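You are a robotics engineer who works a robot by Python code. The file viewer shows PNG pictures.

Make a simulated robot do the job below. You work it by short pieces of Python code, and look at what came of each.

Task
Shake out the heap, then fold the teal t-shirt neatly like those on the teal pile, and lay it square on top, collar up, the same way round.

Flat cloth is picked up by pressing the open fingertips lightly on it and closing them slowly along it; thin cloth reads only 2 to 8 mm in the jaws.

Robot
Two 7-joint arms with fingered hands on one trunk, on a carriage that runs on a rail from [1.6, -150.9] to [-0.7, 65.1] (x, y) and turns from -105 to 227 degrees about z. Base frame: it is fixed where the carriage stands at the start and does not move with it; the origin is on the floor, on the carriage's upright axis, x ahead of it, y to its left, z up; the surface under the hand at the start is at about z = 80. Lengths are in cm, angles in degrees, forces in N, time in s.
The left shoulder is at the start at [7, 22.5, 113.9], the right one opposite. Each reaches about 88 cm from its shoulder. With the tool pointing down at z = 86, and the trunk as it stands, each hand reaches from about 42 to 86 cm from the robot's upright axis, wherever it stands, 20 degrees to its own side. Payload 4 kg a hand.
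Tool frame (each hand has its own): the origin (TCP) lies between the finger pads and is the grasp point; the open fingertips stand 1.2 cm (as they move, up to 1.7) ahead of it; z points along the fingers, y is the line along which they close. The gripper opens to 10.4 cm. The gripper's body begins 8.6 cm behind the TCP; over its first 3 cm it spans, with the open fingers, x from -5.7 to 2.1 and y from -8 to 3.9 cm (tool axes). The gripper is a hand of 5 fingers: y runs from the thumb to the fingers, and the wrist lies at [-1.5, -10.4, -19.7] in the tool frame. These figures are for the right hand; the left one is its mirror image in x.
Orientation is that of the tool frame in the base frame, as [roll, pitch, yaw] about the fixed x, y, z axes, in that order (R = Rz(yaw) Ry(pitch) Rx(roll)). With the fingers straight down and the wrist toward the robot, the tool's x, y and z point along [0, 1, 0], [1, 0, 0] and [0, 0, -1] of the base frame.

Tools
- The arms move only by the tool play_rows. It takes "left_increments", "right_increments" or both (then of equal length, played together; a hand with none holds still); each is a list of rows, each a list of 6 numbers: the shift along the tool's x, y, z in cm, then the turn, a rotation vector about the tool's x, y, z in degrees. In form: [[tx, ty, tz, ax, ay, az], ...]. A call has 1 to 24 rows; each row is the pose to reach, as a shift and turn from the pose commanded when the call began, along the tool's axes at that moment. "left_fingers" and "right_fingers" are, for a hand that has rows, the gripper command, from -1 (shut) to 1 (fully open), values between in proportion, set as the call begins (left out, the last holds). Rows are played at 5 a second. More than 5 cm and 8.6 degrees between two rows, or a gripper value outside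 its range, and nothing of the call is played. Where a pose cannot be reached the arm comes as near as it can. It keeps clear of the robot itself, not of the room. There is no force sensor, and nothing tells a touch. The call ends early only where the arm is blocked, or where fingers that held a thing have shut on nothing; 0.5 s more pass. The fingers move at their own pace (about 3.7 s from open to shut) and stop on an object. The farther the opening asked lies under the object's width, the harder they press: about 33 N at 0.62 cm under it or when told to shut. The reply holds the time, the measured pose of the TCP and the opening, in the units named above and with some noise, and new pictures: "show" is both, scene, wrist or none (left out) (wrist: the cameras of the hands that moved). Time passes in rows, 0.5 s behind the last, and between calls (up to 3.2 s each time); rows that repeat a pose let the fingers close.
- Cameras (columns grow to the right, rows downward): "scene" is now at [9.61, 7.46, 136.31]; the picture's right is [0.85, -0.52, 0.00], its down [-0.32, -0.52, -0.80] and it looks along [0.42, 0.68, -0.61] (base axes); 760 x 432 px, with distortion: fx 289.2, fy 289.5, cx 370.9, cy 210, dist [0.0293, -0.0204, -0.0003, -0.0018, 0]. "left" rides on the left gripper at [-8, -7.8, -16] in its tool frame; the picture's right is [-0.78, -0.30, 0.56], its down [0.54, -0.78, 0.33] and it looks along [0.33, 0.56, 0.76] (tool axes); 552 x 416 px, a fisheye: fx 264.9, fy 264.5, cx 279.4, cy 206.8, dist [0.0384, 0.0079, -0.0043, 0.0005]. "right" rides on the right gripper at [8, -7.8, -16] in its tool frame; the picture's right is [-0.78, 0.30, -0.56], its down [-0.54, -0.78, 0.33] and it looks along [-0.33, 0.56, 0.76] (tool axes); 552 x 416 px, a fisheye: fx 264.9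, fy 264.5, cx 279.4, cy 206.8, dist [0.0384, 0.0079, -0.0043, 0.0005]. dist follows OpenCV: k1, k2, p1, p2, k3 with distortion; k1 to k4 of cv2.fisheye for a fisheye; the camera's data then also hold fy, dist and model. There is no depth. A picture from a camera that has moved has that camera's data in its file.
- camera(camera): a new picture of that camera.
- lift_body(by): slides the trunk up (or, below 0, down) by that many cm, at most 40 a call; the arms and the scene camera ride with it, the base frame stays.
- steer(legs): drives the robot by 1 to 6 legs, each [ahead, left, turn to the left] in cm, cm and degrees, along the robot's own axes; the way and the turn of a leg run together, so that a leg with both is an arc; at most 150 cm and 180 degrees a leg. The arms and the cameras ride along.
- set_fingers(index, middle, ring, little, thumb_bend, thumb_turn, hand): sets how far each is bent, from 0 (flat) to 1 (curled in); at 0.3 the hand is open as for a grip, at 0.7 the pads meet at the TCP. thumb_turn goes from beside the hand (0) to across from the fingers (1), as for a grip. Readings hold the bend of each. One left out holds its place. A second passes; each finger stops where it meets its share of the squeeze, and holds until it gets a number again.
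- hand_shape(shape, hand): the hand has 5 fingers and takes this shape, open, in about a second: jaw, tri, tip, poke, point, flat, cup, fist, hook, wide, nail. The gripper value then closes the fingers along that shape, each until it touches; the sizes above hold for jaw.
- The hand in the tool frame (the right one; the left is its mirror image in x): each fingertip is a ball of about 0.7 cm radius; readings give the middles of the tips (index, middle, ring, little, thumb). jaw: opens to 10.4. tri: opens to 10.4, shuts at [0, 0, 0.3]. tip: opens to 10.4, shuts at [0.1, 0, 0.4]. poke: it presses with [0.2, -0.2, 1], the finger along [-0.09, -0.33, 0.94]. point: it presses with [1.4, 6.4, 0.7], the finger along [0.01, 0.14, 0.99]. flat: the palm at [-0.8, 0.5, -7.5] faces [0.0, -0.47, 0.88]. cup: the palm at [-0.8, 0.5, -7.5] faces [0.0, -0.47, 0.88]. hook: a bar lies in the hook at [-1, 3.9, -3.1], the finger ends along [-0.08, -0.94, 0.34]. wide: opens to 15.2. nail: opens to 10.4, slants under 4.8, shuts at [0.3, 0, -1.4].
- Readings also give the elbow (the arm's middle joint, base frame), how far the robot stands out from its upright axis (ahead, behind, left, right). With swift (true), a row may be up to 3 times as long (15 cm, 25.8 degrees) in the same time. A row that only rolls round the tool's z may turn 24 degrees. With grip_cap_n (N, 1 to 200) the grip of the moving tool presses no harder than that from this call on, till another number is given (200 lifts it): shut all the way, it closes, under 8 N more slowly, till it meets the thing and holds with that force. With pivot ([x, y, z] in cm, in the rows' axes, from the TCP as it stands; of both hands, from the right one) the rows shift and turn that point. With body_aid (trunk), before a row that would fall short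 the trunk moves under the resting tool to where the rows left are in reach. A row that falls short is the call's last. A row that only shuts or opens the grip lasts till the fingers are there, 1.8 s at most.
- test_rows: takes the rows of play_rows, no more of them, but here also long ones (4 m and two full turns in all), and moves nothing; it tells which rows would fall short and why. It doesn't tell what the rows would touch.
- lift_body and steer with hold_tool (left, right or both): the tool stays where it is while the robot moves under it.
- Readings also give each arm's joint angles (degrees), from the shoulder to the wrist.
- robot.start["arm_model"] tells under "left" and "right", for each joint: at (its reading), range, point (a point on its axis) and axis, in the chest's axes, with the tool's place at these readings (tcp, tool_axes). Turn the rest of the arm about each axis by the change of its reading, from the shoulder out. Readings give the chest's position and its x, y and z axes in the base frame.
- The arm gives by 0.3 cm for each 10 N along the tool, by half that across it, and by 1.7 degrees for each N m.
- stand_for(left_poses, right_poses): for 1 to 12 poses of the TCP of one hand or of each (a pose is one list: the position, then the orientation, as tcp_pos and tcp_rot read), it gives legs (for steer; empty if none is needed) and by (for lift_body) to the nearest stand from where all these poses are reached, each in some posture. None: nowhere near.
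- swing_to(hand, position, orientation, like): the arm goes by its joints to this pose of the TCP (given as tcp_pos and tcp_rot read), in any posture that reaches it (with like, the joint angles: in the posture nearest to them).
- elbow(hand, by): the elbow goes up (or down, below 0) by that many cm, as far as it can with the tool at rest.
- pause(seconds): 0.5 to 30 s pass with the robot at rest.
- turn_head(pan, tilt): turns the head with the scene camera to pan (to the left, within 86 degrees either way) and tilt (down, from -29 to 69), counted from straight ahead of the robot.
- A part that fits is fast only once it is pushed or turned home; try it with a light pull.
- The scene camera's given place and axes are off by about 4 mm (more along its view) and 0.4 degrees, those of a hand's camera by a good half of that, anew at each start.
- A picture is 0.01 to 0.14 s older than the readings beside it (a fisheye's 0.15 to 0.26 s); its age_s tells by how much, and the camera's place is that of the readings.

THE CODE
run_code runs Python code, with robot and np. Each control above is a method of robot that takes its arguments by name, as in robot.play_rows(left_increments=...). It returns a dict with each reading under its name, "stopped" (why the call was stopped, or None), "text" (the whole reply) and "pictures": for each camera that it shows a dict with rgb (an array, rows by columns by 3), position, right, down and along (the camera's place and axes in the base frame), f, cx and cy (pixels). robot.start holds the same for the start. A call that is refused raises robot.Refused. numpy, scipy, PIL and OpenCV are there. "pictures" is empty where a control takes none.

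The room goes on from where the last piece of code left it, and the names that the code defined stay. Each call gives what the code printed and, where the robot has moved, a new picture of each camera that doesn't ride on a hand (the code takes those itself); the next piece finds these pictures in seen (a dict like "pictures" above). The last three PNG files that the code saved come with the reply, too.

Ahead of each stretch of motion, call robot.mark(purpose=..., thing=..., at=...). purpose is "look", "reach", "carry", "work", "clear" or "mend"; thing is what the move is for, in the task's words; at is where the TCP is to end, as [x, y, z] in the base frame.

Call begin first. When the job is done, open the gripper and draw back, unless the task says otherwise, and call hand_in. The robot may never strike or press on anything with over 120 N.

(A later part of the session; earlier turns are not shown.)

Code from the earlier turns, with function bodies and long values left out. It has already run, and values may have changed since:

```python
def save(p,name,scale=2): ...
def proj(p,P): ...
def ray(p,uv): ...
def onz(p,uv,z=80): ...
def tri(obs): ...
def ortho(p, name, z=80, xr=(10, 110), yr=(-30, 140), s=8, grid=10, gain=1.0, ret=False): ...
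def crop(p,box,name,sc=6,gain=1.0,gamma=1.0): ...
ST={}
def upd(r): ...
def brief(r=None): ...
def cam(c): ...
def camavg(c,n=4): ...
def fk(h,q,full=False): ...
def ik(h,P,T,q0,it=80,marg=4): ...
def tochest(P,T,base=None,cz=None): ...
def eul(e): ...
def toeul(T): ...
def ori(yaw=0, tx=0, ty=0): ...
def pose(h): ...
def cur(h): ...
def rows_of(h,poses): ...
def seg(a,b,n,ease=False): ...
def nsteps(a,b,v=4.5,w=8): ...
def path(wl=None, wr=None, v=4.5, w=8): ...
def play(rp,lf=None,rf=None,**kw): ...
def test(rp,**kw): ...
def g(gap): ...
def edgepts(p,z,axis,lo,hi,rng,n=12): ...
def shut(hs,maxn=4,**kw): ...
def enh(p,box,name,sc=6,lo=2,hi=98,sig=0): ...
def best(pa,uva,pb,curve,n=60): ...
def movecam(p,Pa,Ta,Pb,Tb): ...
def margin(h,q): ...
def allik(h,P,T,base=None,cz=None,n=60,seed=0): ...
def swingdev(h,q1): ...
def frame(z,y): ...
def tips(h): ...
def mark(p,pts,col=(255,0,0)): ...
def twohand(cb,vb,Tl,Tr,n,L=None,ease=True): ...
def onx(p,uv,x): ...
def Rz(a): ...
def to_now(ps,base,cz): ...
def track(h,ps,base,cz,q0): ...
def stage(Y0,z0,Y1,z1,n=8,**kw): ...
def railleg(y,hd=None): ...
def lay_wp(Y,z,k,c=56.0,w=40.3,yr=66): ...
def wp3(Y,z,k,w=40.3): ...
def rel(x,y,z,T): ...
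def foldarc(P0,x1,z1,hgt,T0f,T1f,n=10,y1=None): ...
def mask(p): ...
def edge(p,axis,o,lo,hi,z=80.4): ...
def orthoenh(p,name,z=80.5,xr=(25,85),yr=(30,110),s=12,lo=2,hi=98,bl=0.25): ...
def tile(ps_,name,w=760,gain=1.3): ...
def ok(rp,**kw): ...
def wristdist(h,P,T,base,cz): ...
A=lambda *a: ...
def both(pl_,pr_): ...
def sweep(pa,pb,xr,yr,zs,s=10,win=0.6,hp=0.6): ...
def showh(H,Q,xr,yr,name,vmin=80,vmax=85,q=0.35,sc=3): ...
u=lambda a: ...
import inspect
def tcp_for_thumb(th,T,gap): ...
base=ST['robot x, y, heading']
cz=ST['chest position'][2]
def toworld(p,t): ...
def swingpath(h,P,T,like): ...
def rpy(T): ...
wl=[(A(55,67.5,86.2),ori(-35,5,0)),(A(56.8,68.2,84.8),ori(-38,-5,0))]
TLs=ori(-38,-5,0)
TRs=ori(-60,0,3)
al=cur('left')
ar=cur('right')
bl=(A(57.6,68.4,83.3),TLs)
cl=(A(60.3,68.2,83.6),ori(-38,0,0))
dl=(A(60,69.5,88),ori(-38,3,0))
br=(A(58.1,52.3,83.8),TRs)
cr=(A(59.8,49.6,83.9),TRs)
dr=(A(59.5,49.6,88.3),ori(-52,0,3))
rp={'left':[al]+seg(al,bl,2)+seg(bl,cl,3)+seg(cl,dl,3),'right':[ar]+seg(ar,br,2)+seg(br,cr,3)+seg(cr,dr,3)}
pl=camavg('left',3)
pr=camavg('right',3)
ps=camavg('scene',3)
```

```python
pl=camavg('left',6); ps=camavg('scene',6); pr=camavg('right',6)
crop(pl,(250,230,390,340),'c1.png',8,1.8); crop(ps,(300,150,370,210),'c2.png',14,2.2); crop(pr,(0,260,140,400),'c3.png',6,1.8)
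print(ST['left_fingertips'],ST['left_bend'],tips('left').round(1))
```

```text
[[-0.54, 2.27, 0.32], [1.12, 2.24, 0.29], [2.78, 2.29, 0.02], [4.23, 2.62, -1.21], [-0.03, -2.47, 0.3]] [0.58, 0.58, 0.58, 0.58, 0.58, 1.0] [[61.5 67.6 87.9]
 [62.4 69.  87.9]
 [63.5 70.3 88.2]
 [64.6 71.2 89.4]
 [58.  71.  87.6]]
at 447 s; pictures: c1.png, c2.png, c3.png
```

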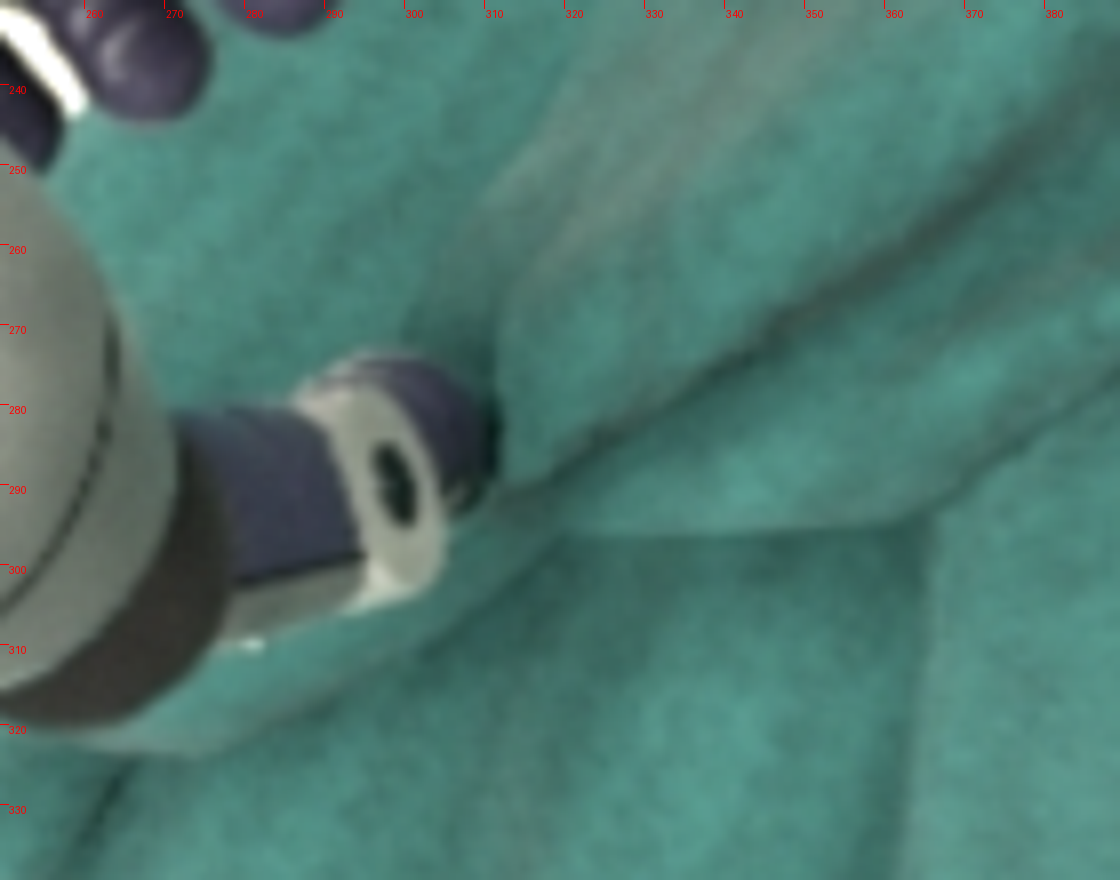

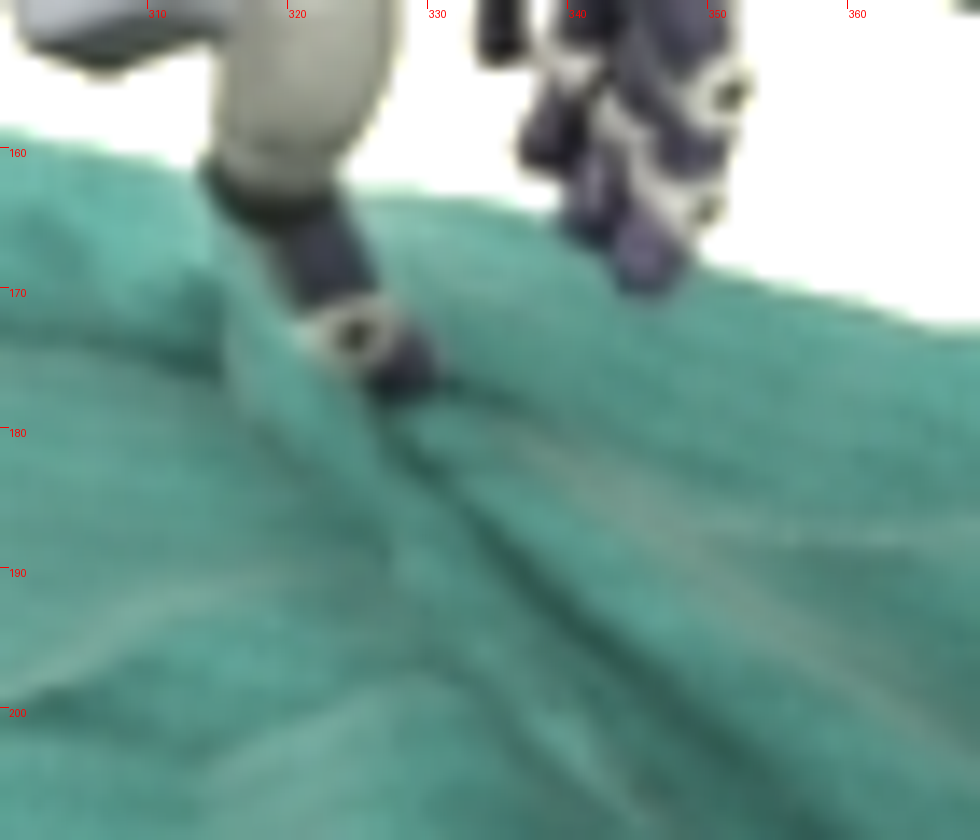

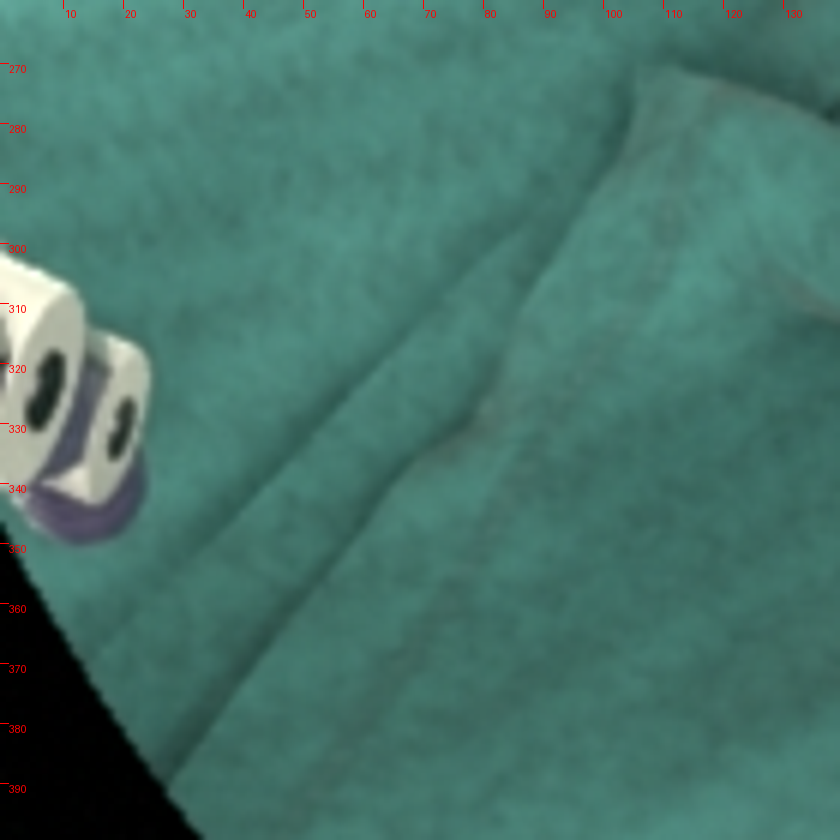

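```python
xr=(41,66); yr=(41,68)
H,Q=sweep(pl,pr,xr,yr,np.arange(80,87.5,0.1),win=0.7)
showh(H,Q,xr,yr,'hh.png',vmin=80,vmax=86) if 'vmax' in inspect.signature(showh).parameters else showh(H,Q,xr,yr,'hh.png')
ortho(pl,'ol.png',82.5,xr,yr,30,gain=1.5); ortho(pr,'or.png',82.5,xr,yr,30,gain=1.7)
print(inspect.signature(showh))
```

```text
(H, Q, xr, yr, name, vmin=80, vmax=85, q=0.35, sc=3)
at 447 s; pictures: hh.png, ol.png, or.png
```

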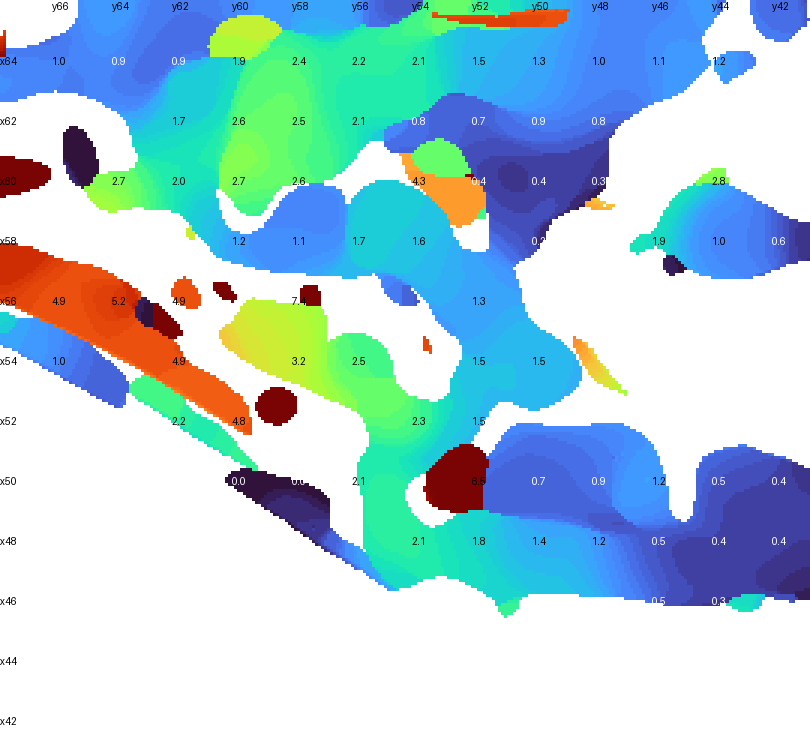

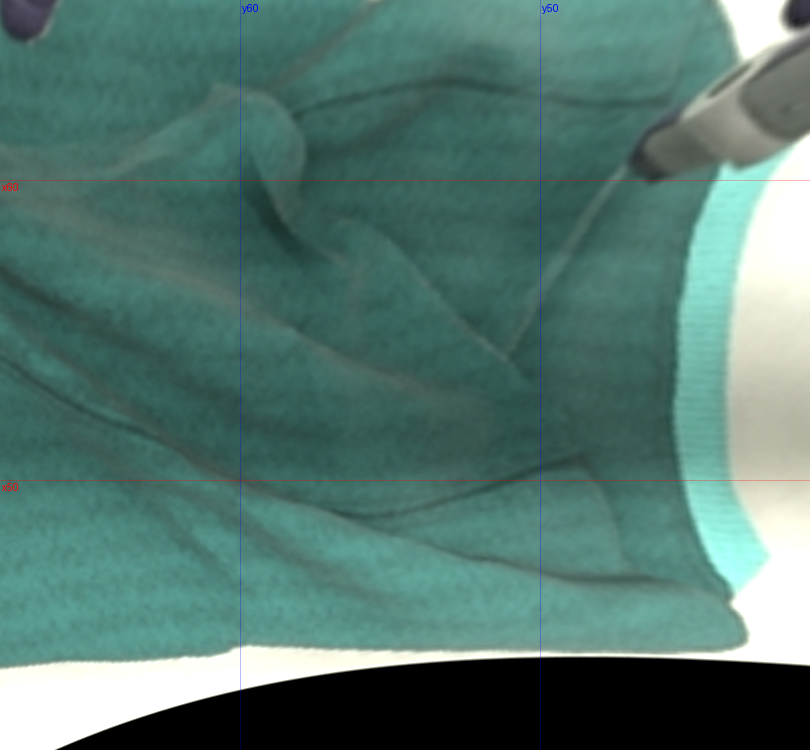

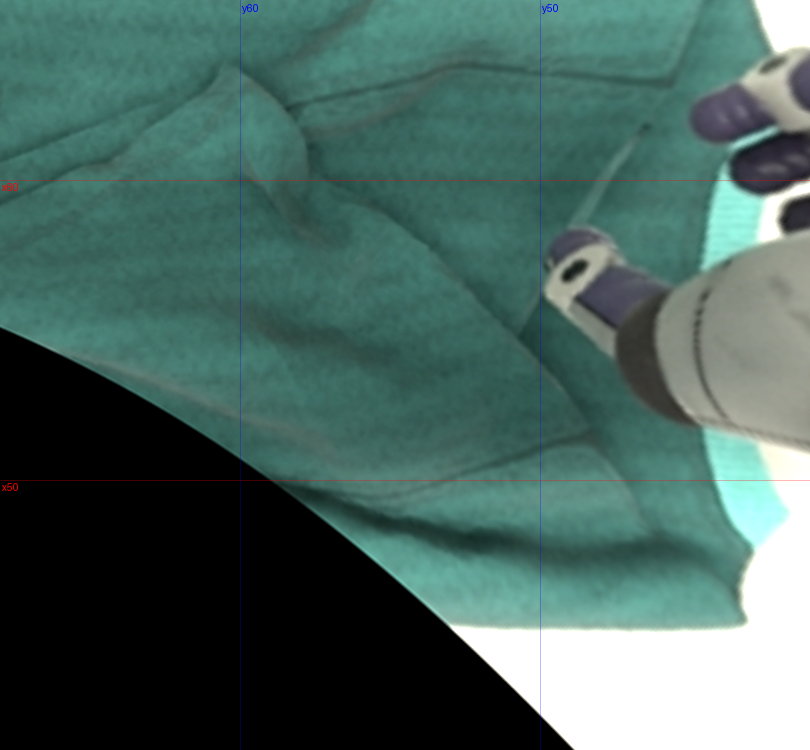

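```python
robot.mark(purpose='mend',thing='near shoulder crease, cuff caught on the left thumb',at=[46.2,52,82.0])
TR=ori(-10,0,0)
rp=path(wr=[(A(50,51.5,88),ori(-22,0,0)),(A(46.3,52,85.3),TR)],v=3.2,w=7); print(ok(rp))
play(rp,rf=g(4.4)); brief(); print(tips('right').round(1))
pl2=camavg('left',3); pr2=camavg('right',4)
xr=(39,56); yr=(40,66)
H,Q=sweep(pl,pr2,xr,yr,np.arange(80,87.5,0.1),win=0.7); showh(H,Q,xr,yr,'hh.png',vmax=86)
tile([pl2,pr2],'h.png',gain=1.2); ortho(pr2,'or.png',82,xr,yr,30,gain=1.5)
```

```text
(True, 'every row is in reach')
t 449.2 stopped None base [-0.31, 44.11, 10.0] chest [-0.43, 44.46, 113.94]
  left [59.97, 69.48, 88.06] [176.9, -0.1, 52.1] gap 3.29 q [49.4, 29.3, -35.5, 87.0, 60.4, -75.0, -15.3] elb [23.6, 87.3, 95.5]
  right [46.23, 51.99, 85.31] [179.8, 0.1, 79.8] gap 4.28 q [91.9, 13.9, -108.0, 113.8, -126.9, 93.7, -55.8] elb [44.4, 23.0, 114.4]
[[49.2 52.1 85. ]
 [48.9 50.4 84.9]
 [48.6 48.7 85.3]
 [48.6 47.3 86.5]
 [43.3 52.5 85. ]]
at 449 s; pictures: scene, hh.png, h.png, or.png
```

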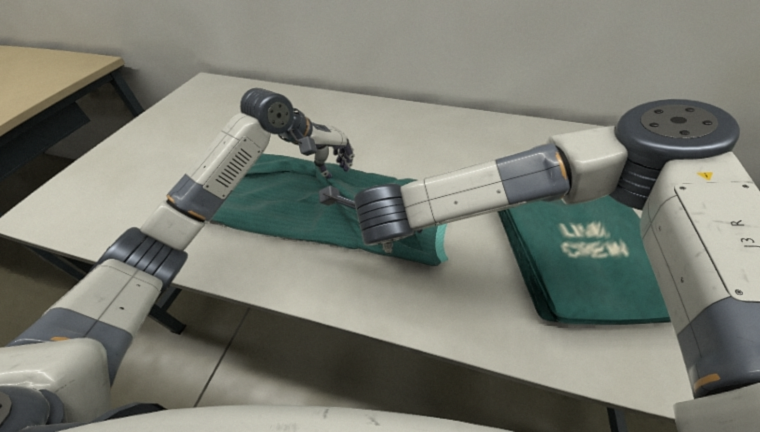

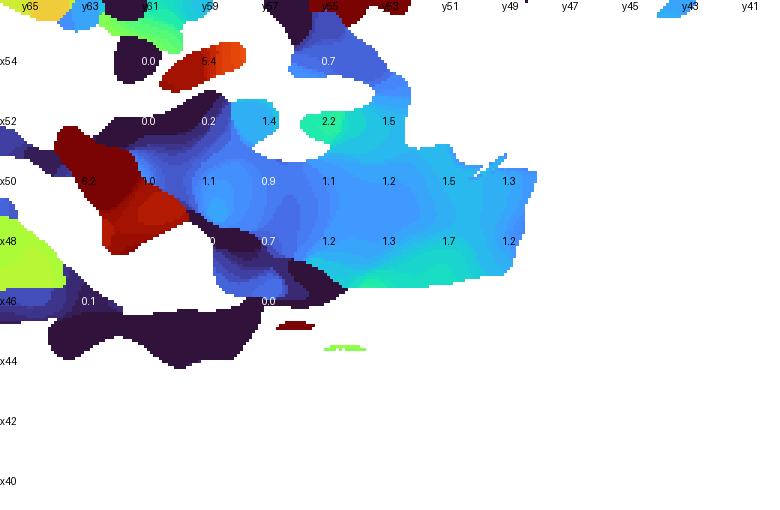

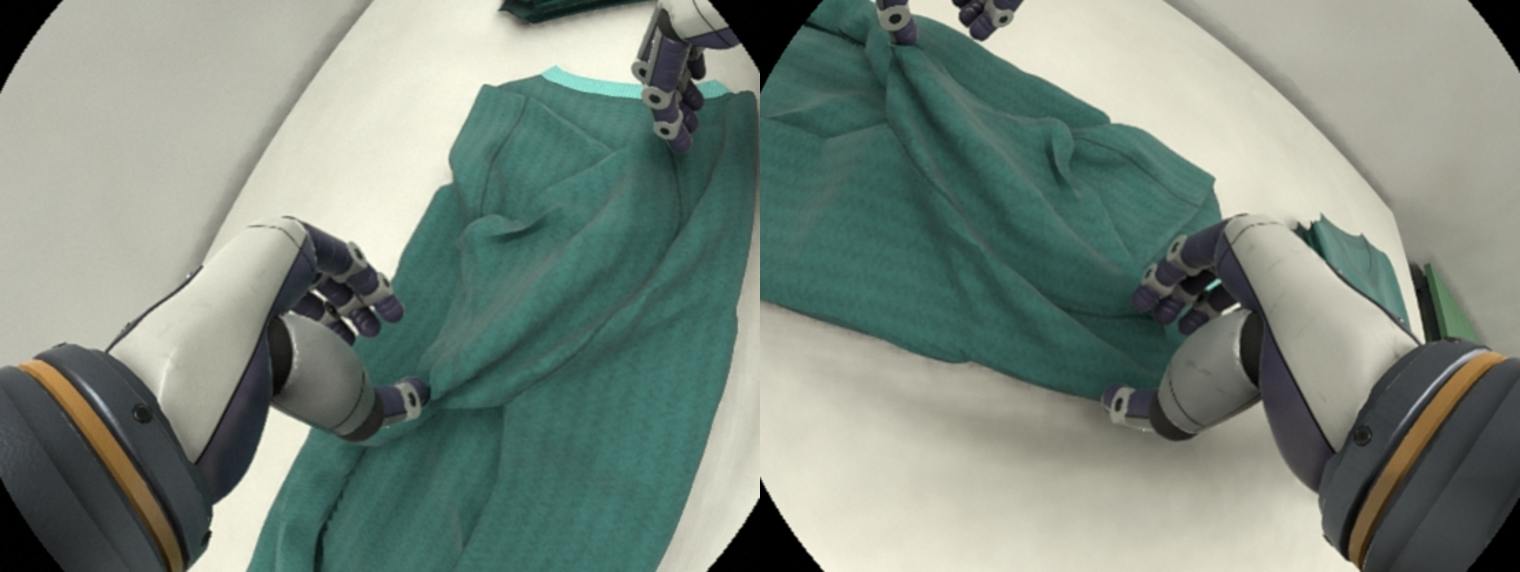

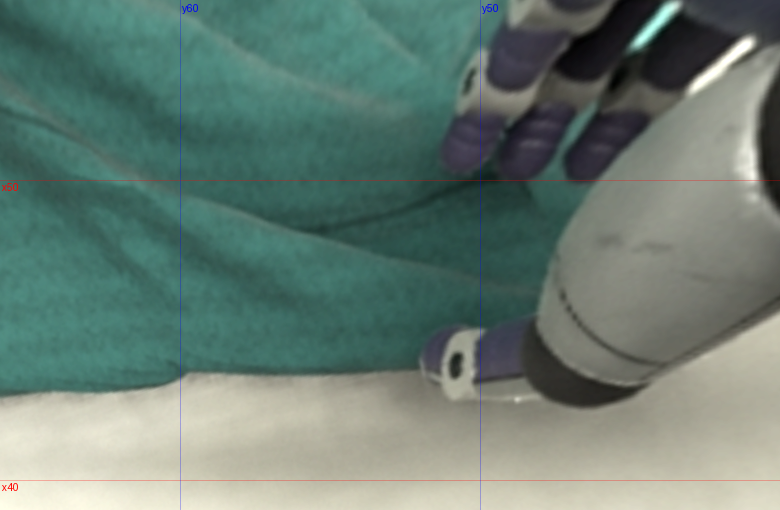

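```python
pr2=camavg('right',8); crop(pr2,(60,0,160,80),'c1.png',12,1.9)
```

```text
at 449 s; pictures: c1.png
```

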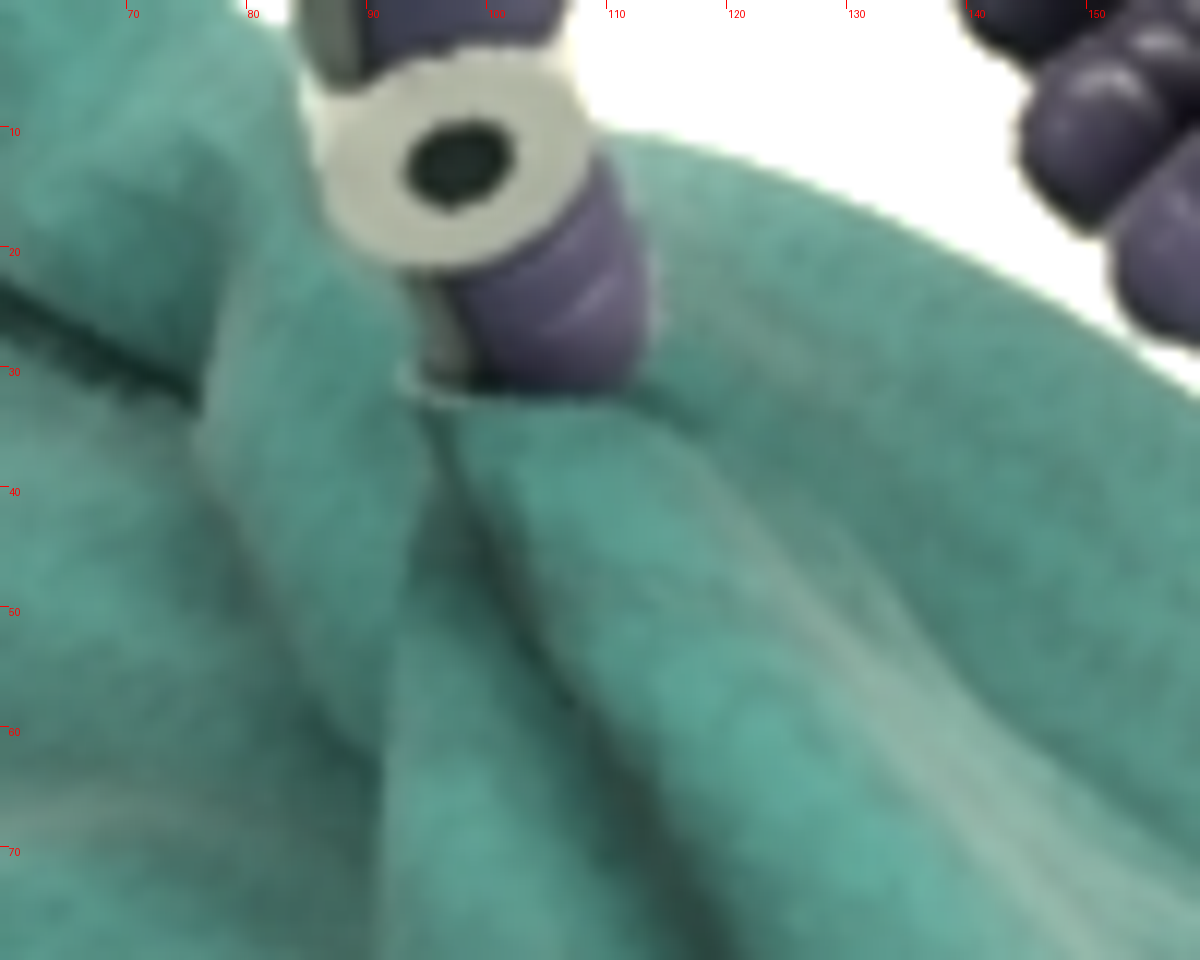

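```python
TR=ori(-10,4,0)
th=tips('left')[4]
TLu=ori(-38,3,-25)
Pl=np.array([57.0,69.5,85.2])-TLu@np.array(ST['left_fingertips'][4])
rp=path(wl=[(Pl,TLu)],wr=[(A(46.4,52,81.9),TR)],v=1.2,w=6); print(ok(rp),len(rp['left']))
if ok(rp)[0]:
    play(rp); print(tips('right').round(1))
    P,T=cur('right')
    play({'right':seg((P,T),(P+A(-0.2,0,-0.05),T),3)},rf=-1)
    shut(['right'],maxn=1) if ST['right_finger_gap']>0.05 else None
    brief(); print(ST['right_fingertips'])
    pl2=camavg('left',3); pr2=camavg('right',3); tile([pl2,pr2],'h.png',gain=1.2); crop(pr2,(180,170,360,350),'c1.png',5,1.6)
```

```text
(True, 'every row is in reach') 5
[[49.3 52.  81.8]
 [49.1 50.4 81.7]
 [48.7 48.7 82.1]
 [48.7 47.3 83.3]
 [43.5 52.4 81.4]]
t 453.9 stopped None base [-0.31, 44.11, 10.0] chest [-0.42, 44.44, 113.94]
  left [59.06, 68.17, 85.64] [176.9, 24.7, 52.0] gap 3.29 q [49.1, 24.7, -29.8, 69.9, 77.6, -80.0, -19.5] elb [24.7, 85.2, 94.8]
  right [46.17, 52.0, 81.87] [176.0, 0.1, 80.2] gap 0.0 q [88.8, 11.4, -112.8, 112.8, -133.8, 94.1, -51.7] elb [44.4, 24.4, 112.5]
[[0.69, 0.51, 0.54], [-0.86, 0.49, 0.4], [-2.82, 0.09, 0.14], [-4.36, 0.07, -1.13], [0.11, -1.01, 0.48]]
at 454 s; pictures: scene, h.png, c1.png
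```

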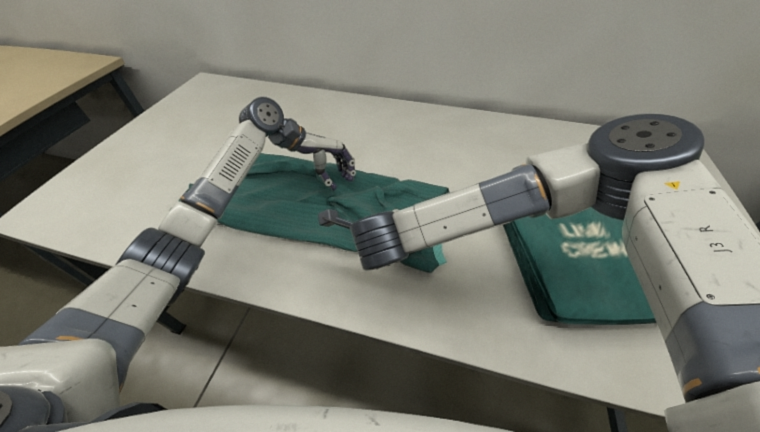

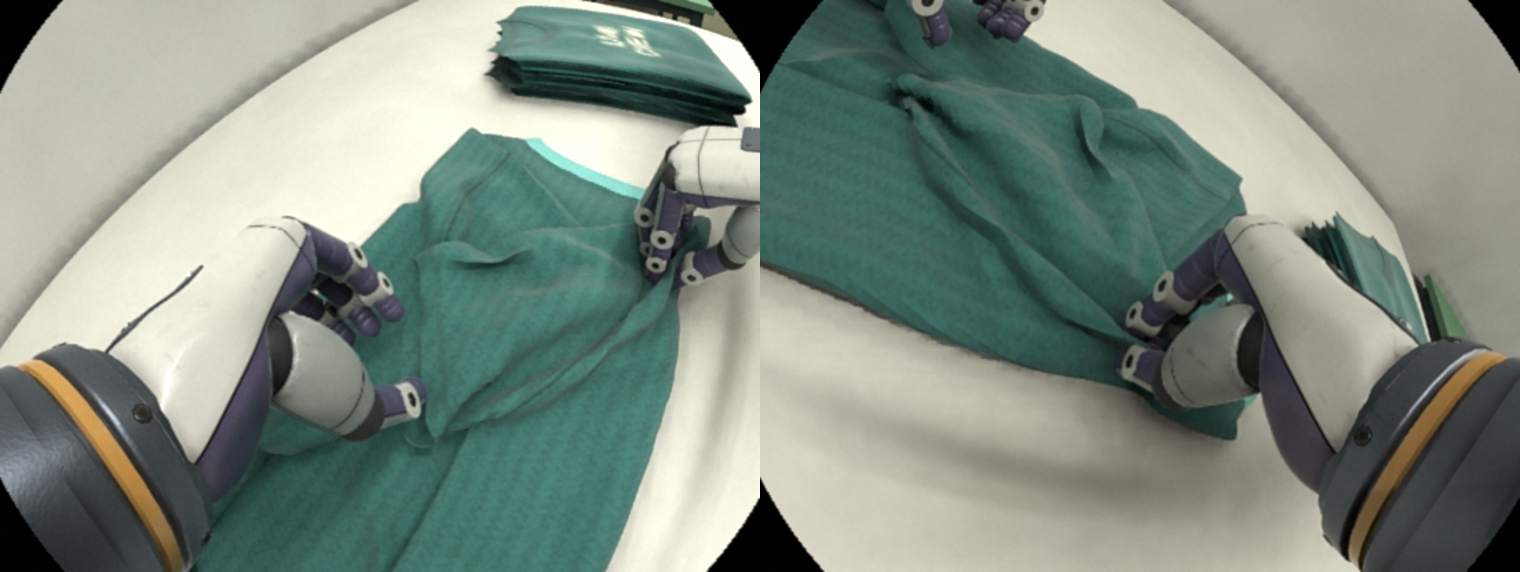

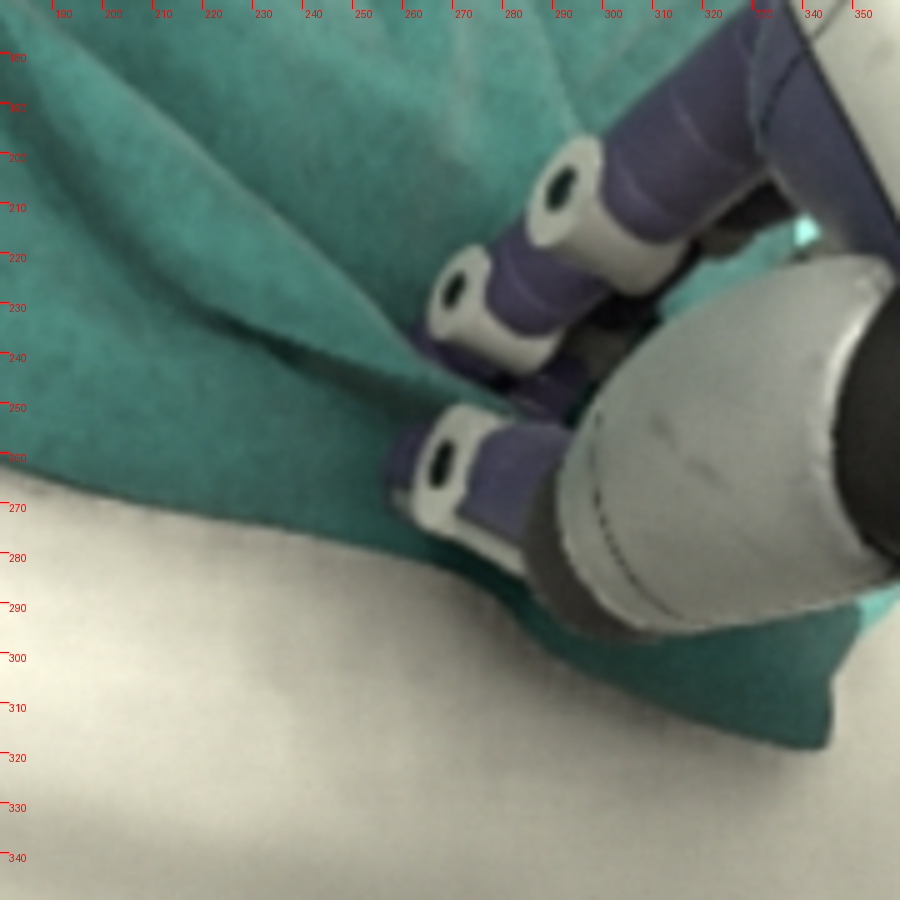

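```python
robot.mark(purpose='mend',thing='near shoulder crease',at=[43.0,51.3,82.0])
rp=path(wl=[(A(59,70,88),ori(-35,3,-18)),(A(58,73,91),ori(-30,3,-10))],wr=[(A(44.8,51.7,82.4),ori(-10,0,0)),(A(43.0,51.3,82.0),ori(-10,-6,0))],v=1.6,w=6); print(ok(rp),len(rp['left']))
play(rp); brief(); print(ST['right_fingertips'])
pl2=camavg('left',3); pr2=camavg('right',3); tile([pl2,pr2],'h.png',gain=1.2); ortho(pl2,'ol.png',80.8,(36,74),(36,84),18,gain=1.3); ortho(pr2,'or.png',80.8,(36,74),(36,84),18,gain=1.3)
```

```text
(True, 'every row is in reach') 5
t 455.4 stopped None base [-0.31, 44.11, 10.0] chest [-0.43, 44.45, 113.94]
  left [58.02, 72.96, 91.13] [177.1, 9.6, 60.1] gap 3.29 q [49.0, 33.5, -29.8, 88.0, 66.9, -79.3, -7.5] elb [22.1, 89.5, 96.3]
  right [42.94, 51.25, 82.01] [-173.9, 0.0, 80.1] gap 0.0 q [88.1, 15.3, -109.0, 115.9, -126.2, 91.0, -54.1] elb [44.3, 22.2, 112.2]
[[0.69, 0.51, 0.54], [-0.86, 0.49, 0.4], [-2.82, 0.09, 0.14], [-4.36, 0.07, -1.13], [0.11, -1.01, 0.48]]
at 455 s; pictures: scene, h.png, ol.png, or.png
```

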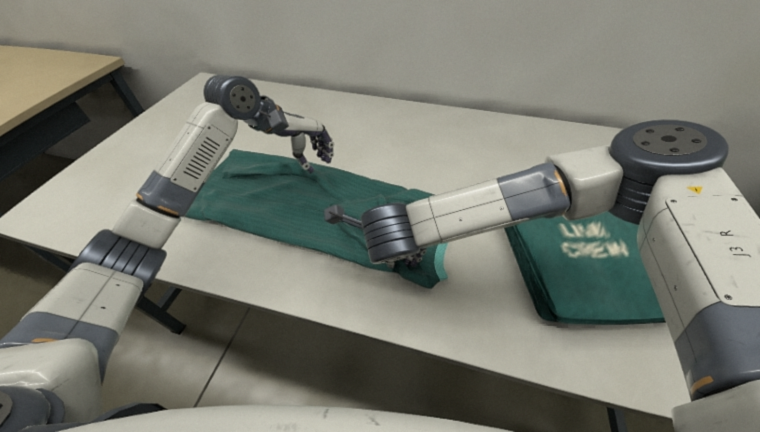

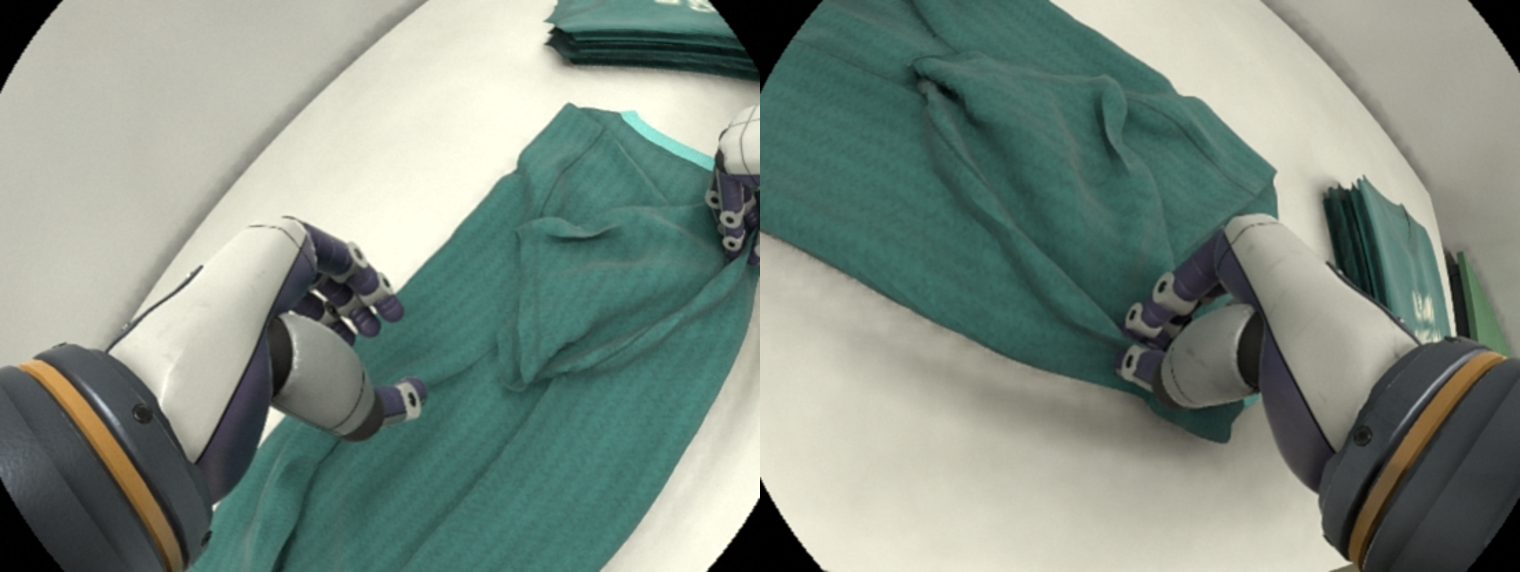

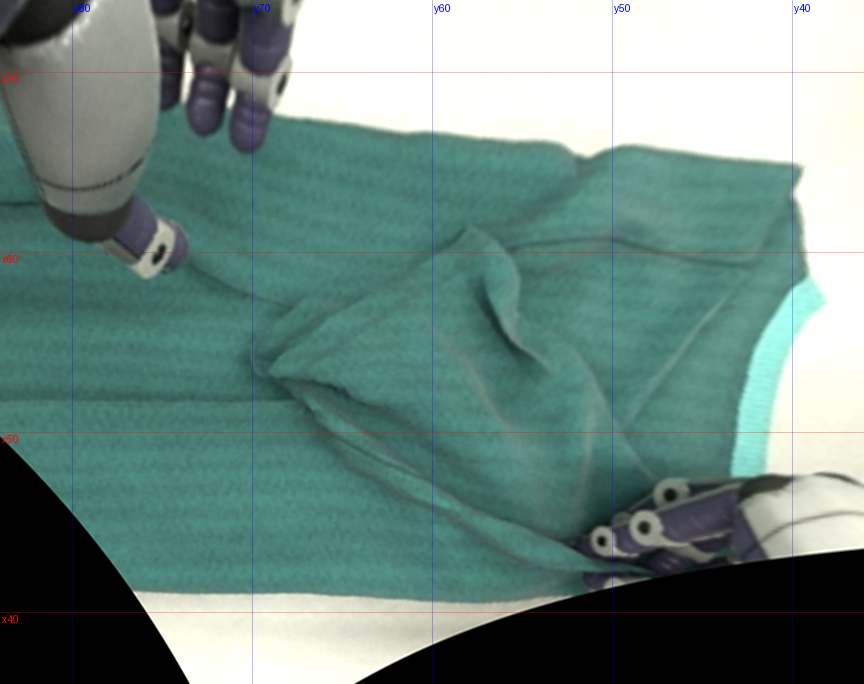

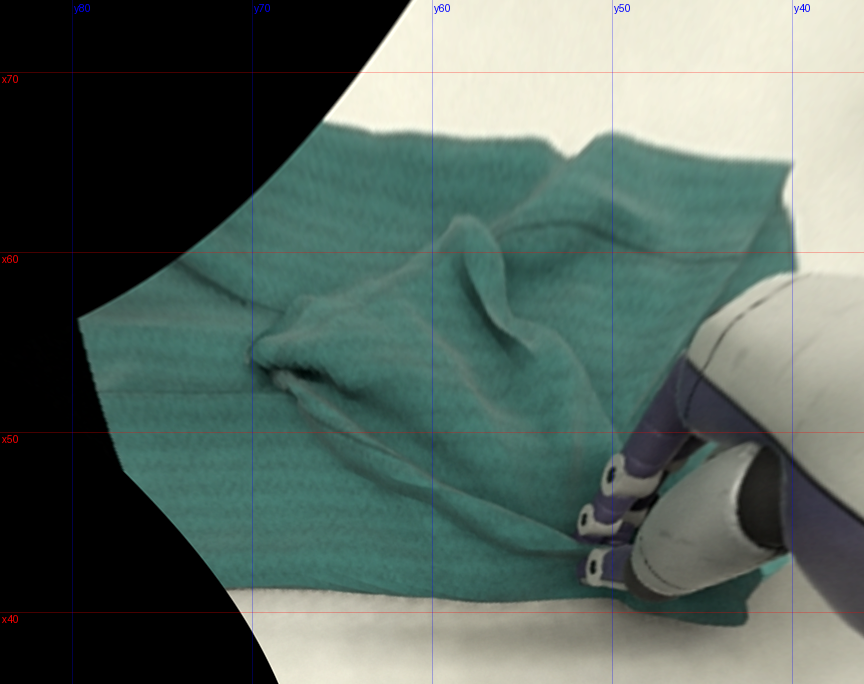

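```python
for yaw in (-60,-75,-45):
    TP=ori(yaw,0,0)
    rp=path(wl=[(A(61.5,56,88),TP),(A(61.8,50,84.5),TP),(A(61.8,49.5,81.6),TP),(A(65.5,50.5,81.6),TP)],v=4); print(yaw,ok(rp),len(rp['left']))
    print(track('left',rp['left'][::4]+[rp['left'][-1]],base,cz,ST['left_joint angles'])[-1])
pl2=camavg('left',4); pr2=camavg('right',4)
xr=(40,70); yr=(38,72)
H,Q=sweep(pl2,pr2,xr,yr,np.arange(80,86,0.1),win=0.7); showh(H,Q,xr,yr,'hh.png',vmax=85)
crop(pr2,(170,150,400,380),'c1.png',4,1.7)
```

```text
-60 (True, 'every row is in reach') 9
(np.float64(0.0), 29, [65, 7, -63, 54, 76, -62, -34], [38.0, 25.0, -13.0], [64.0, 5.0, -13.0])
-75 (True, 'every row is in reach') 10
(np.float64(0.0), 25, [69, 2, -62, 41, 86, -68, -57], [39.0, 22.0, -12.0], [66.0, 5.0, -13.0])
-45 (True, 'every row is in reach') 9
(np.float64(0.0), 32, [63, 9, -64, 63, 63, -59, -11], [38.0, 26.0, -14.0], [61.0, 4.0, -13.0])
at 455 s; pictures: scene, hh.png, c1.png
```

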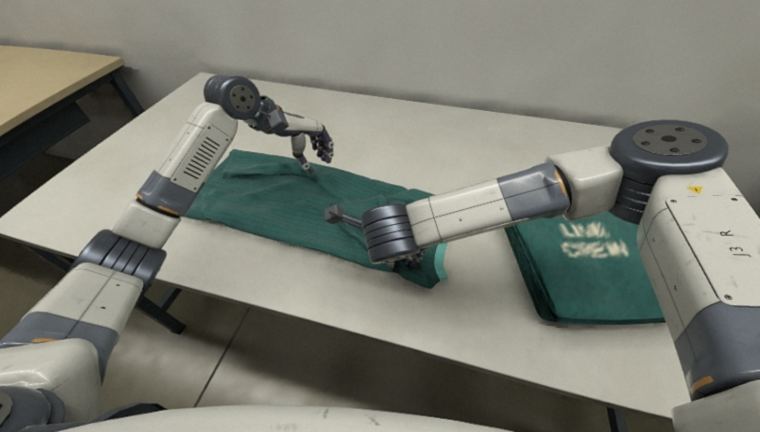

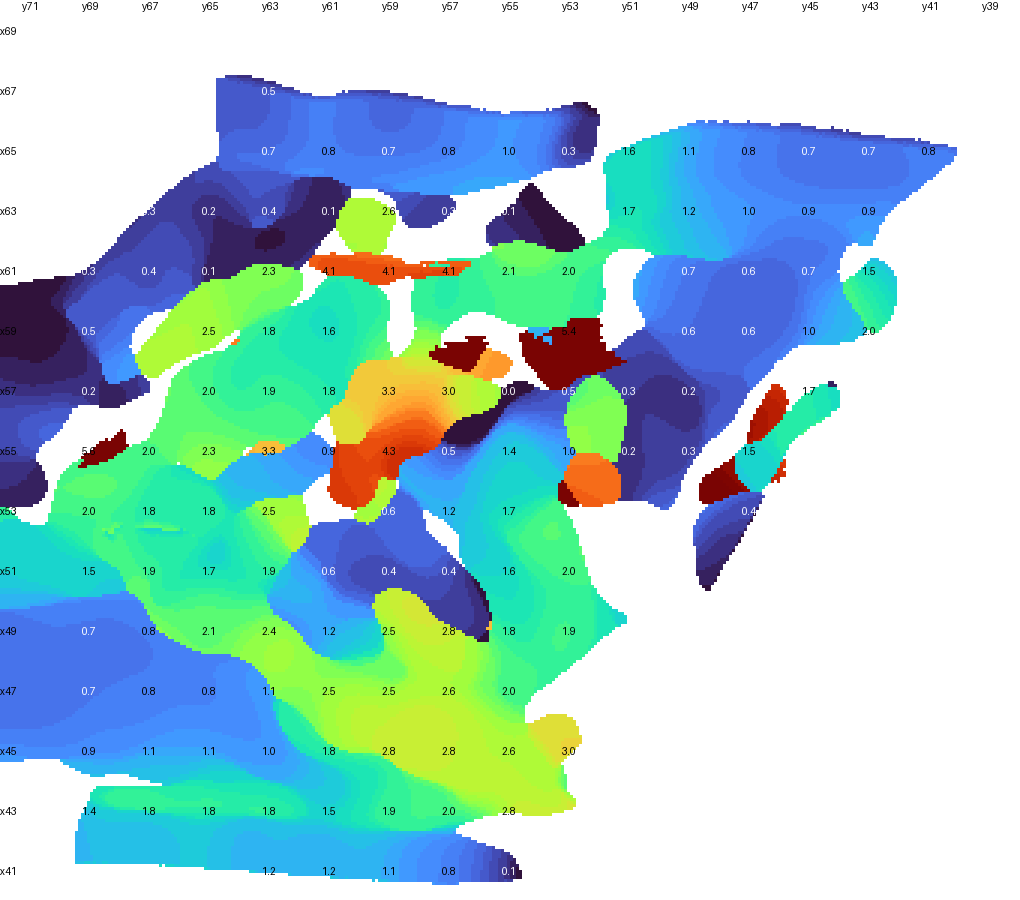

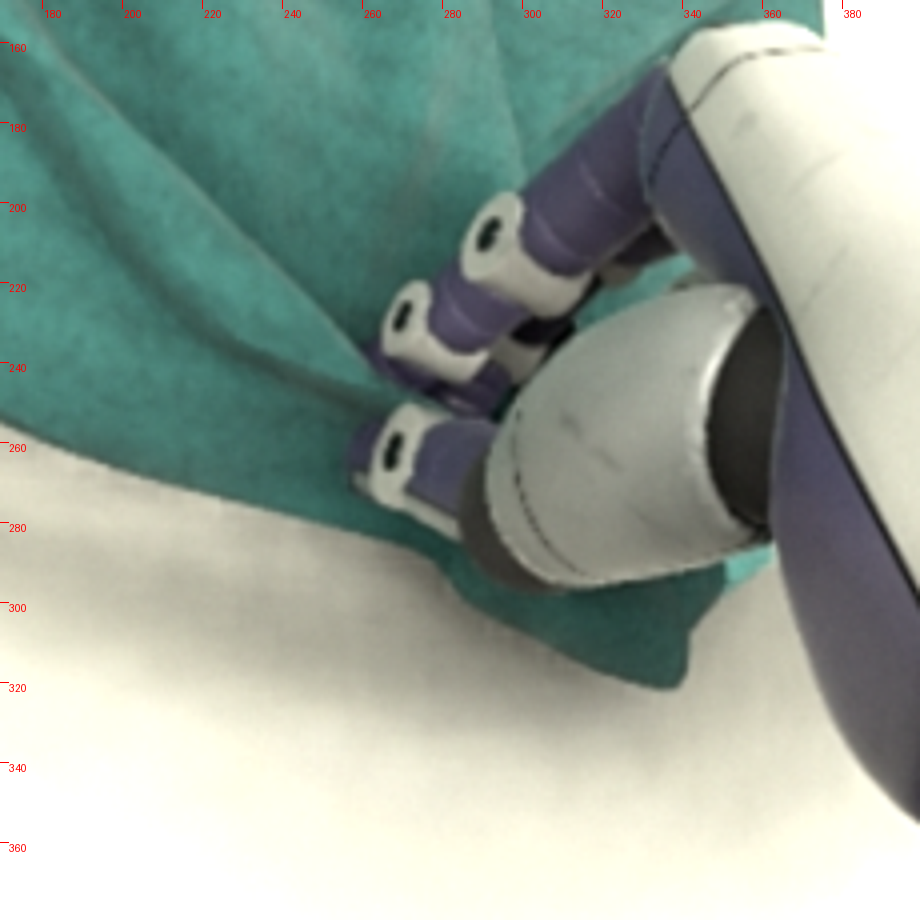

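```python
robot.mark(purpose='mend',thing='collar end of the teal t-shirt',at=[64.5,50.5,81.35])
TP=ori(-55,0,0)
Pr,Tr=cur('right')
rp=path(wl=[(A(61,55,88),TP),(A(61,48.3,84.2),TP),(A(61,48.2,81.35),TP),(A(63,49.5,81.35),TP)],wr=[(Pr,Tr),(Pr,Tr),(A(43,51.3,82.4),ori(-10,-10,0)),(A(42.6,51.3,82.4),ori(-10,-16,0))],v=[4.2,3,1.5,1.0],w=7); print(ok(rp),len(rp['left']))
play(rp); brief(); print(ST['right_fingertips'],tips('left').round(1))
pl2=camavg('left',3); pr2=camavg('right',3); tile([pl2,pr2],'h.png',gain=1.2); ortho(pl2,'ol.png',80.8,(34,74),(34,70),20,gain=1.3); ortho(pr2,'or.png',80.8,(34,74),(34,84),18,gain=1.3)
```

```text
(True, 'every row is in reach') 13
t 458.4 stopped None base [-0.31, 44.11, 10.0] chest [-0.5, 44.43, 113.94]
  left [62.95, 49.33, 81.61] [179.9, -0.3, 34.9] gap 3.19 q [55.1, 4.8, -48.5, 65.4, 56.3, -68.8, -24.8] elb [30.6, 74.1, 95.6]
  right [42.56, 51.32, 82.46] [-164.1, -0.2, 80.1] gap 0.0 q [87.5, 18.8, -105.0, 113.1, -117.6, 85.9, -61.6] elb [44.2, 20.1, 112.0]
[[0.69, 0.51, 0.54], [-0.86, 0.49, 0.4], [-2.82, 0.09, 0.14], [-4.36, 0.07, -1.13], [0.11, -1.01, 0.48]] [[63.7 47.2 81.2]
 [65.2 48.  81.2]
 [66.5 49.  81.6]
 [67.9 49.6 82.8]
 [61.5 51.2 81.3]]
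at 459 s; pictures: scene, h.png, ol.png, or.png
```

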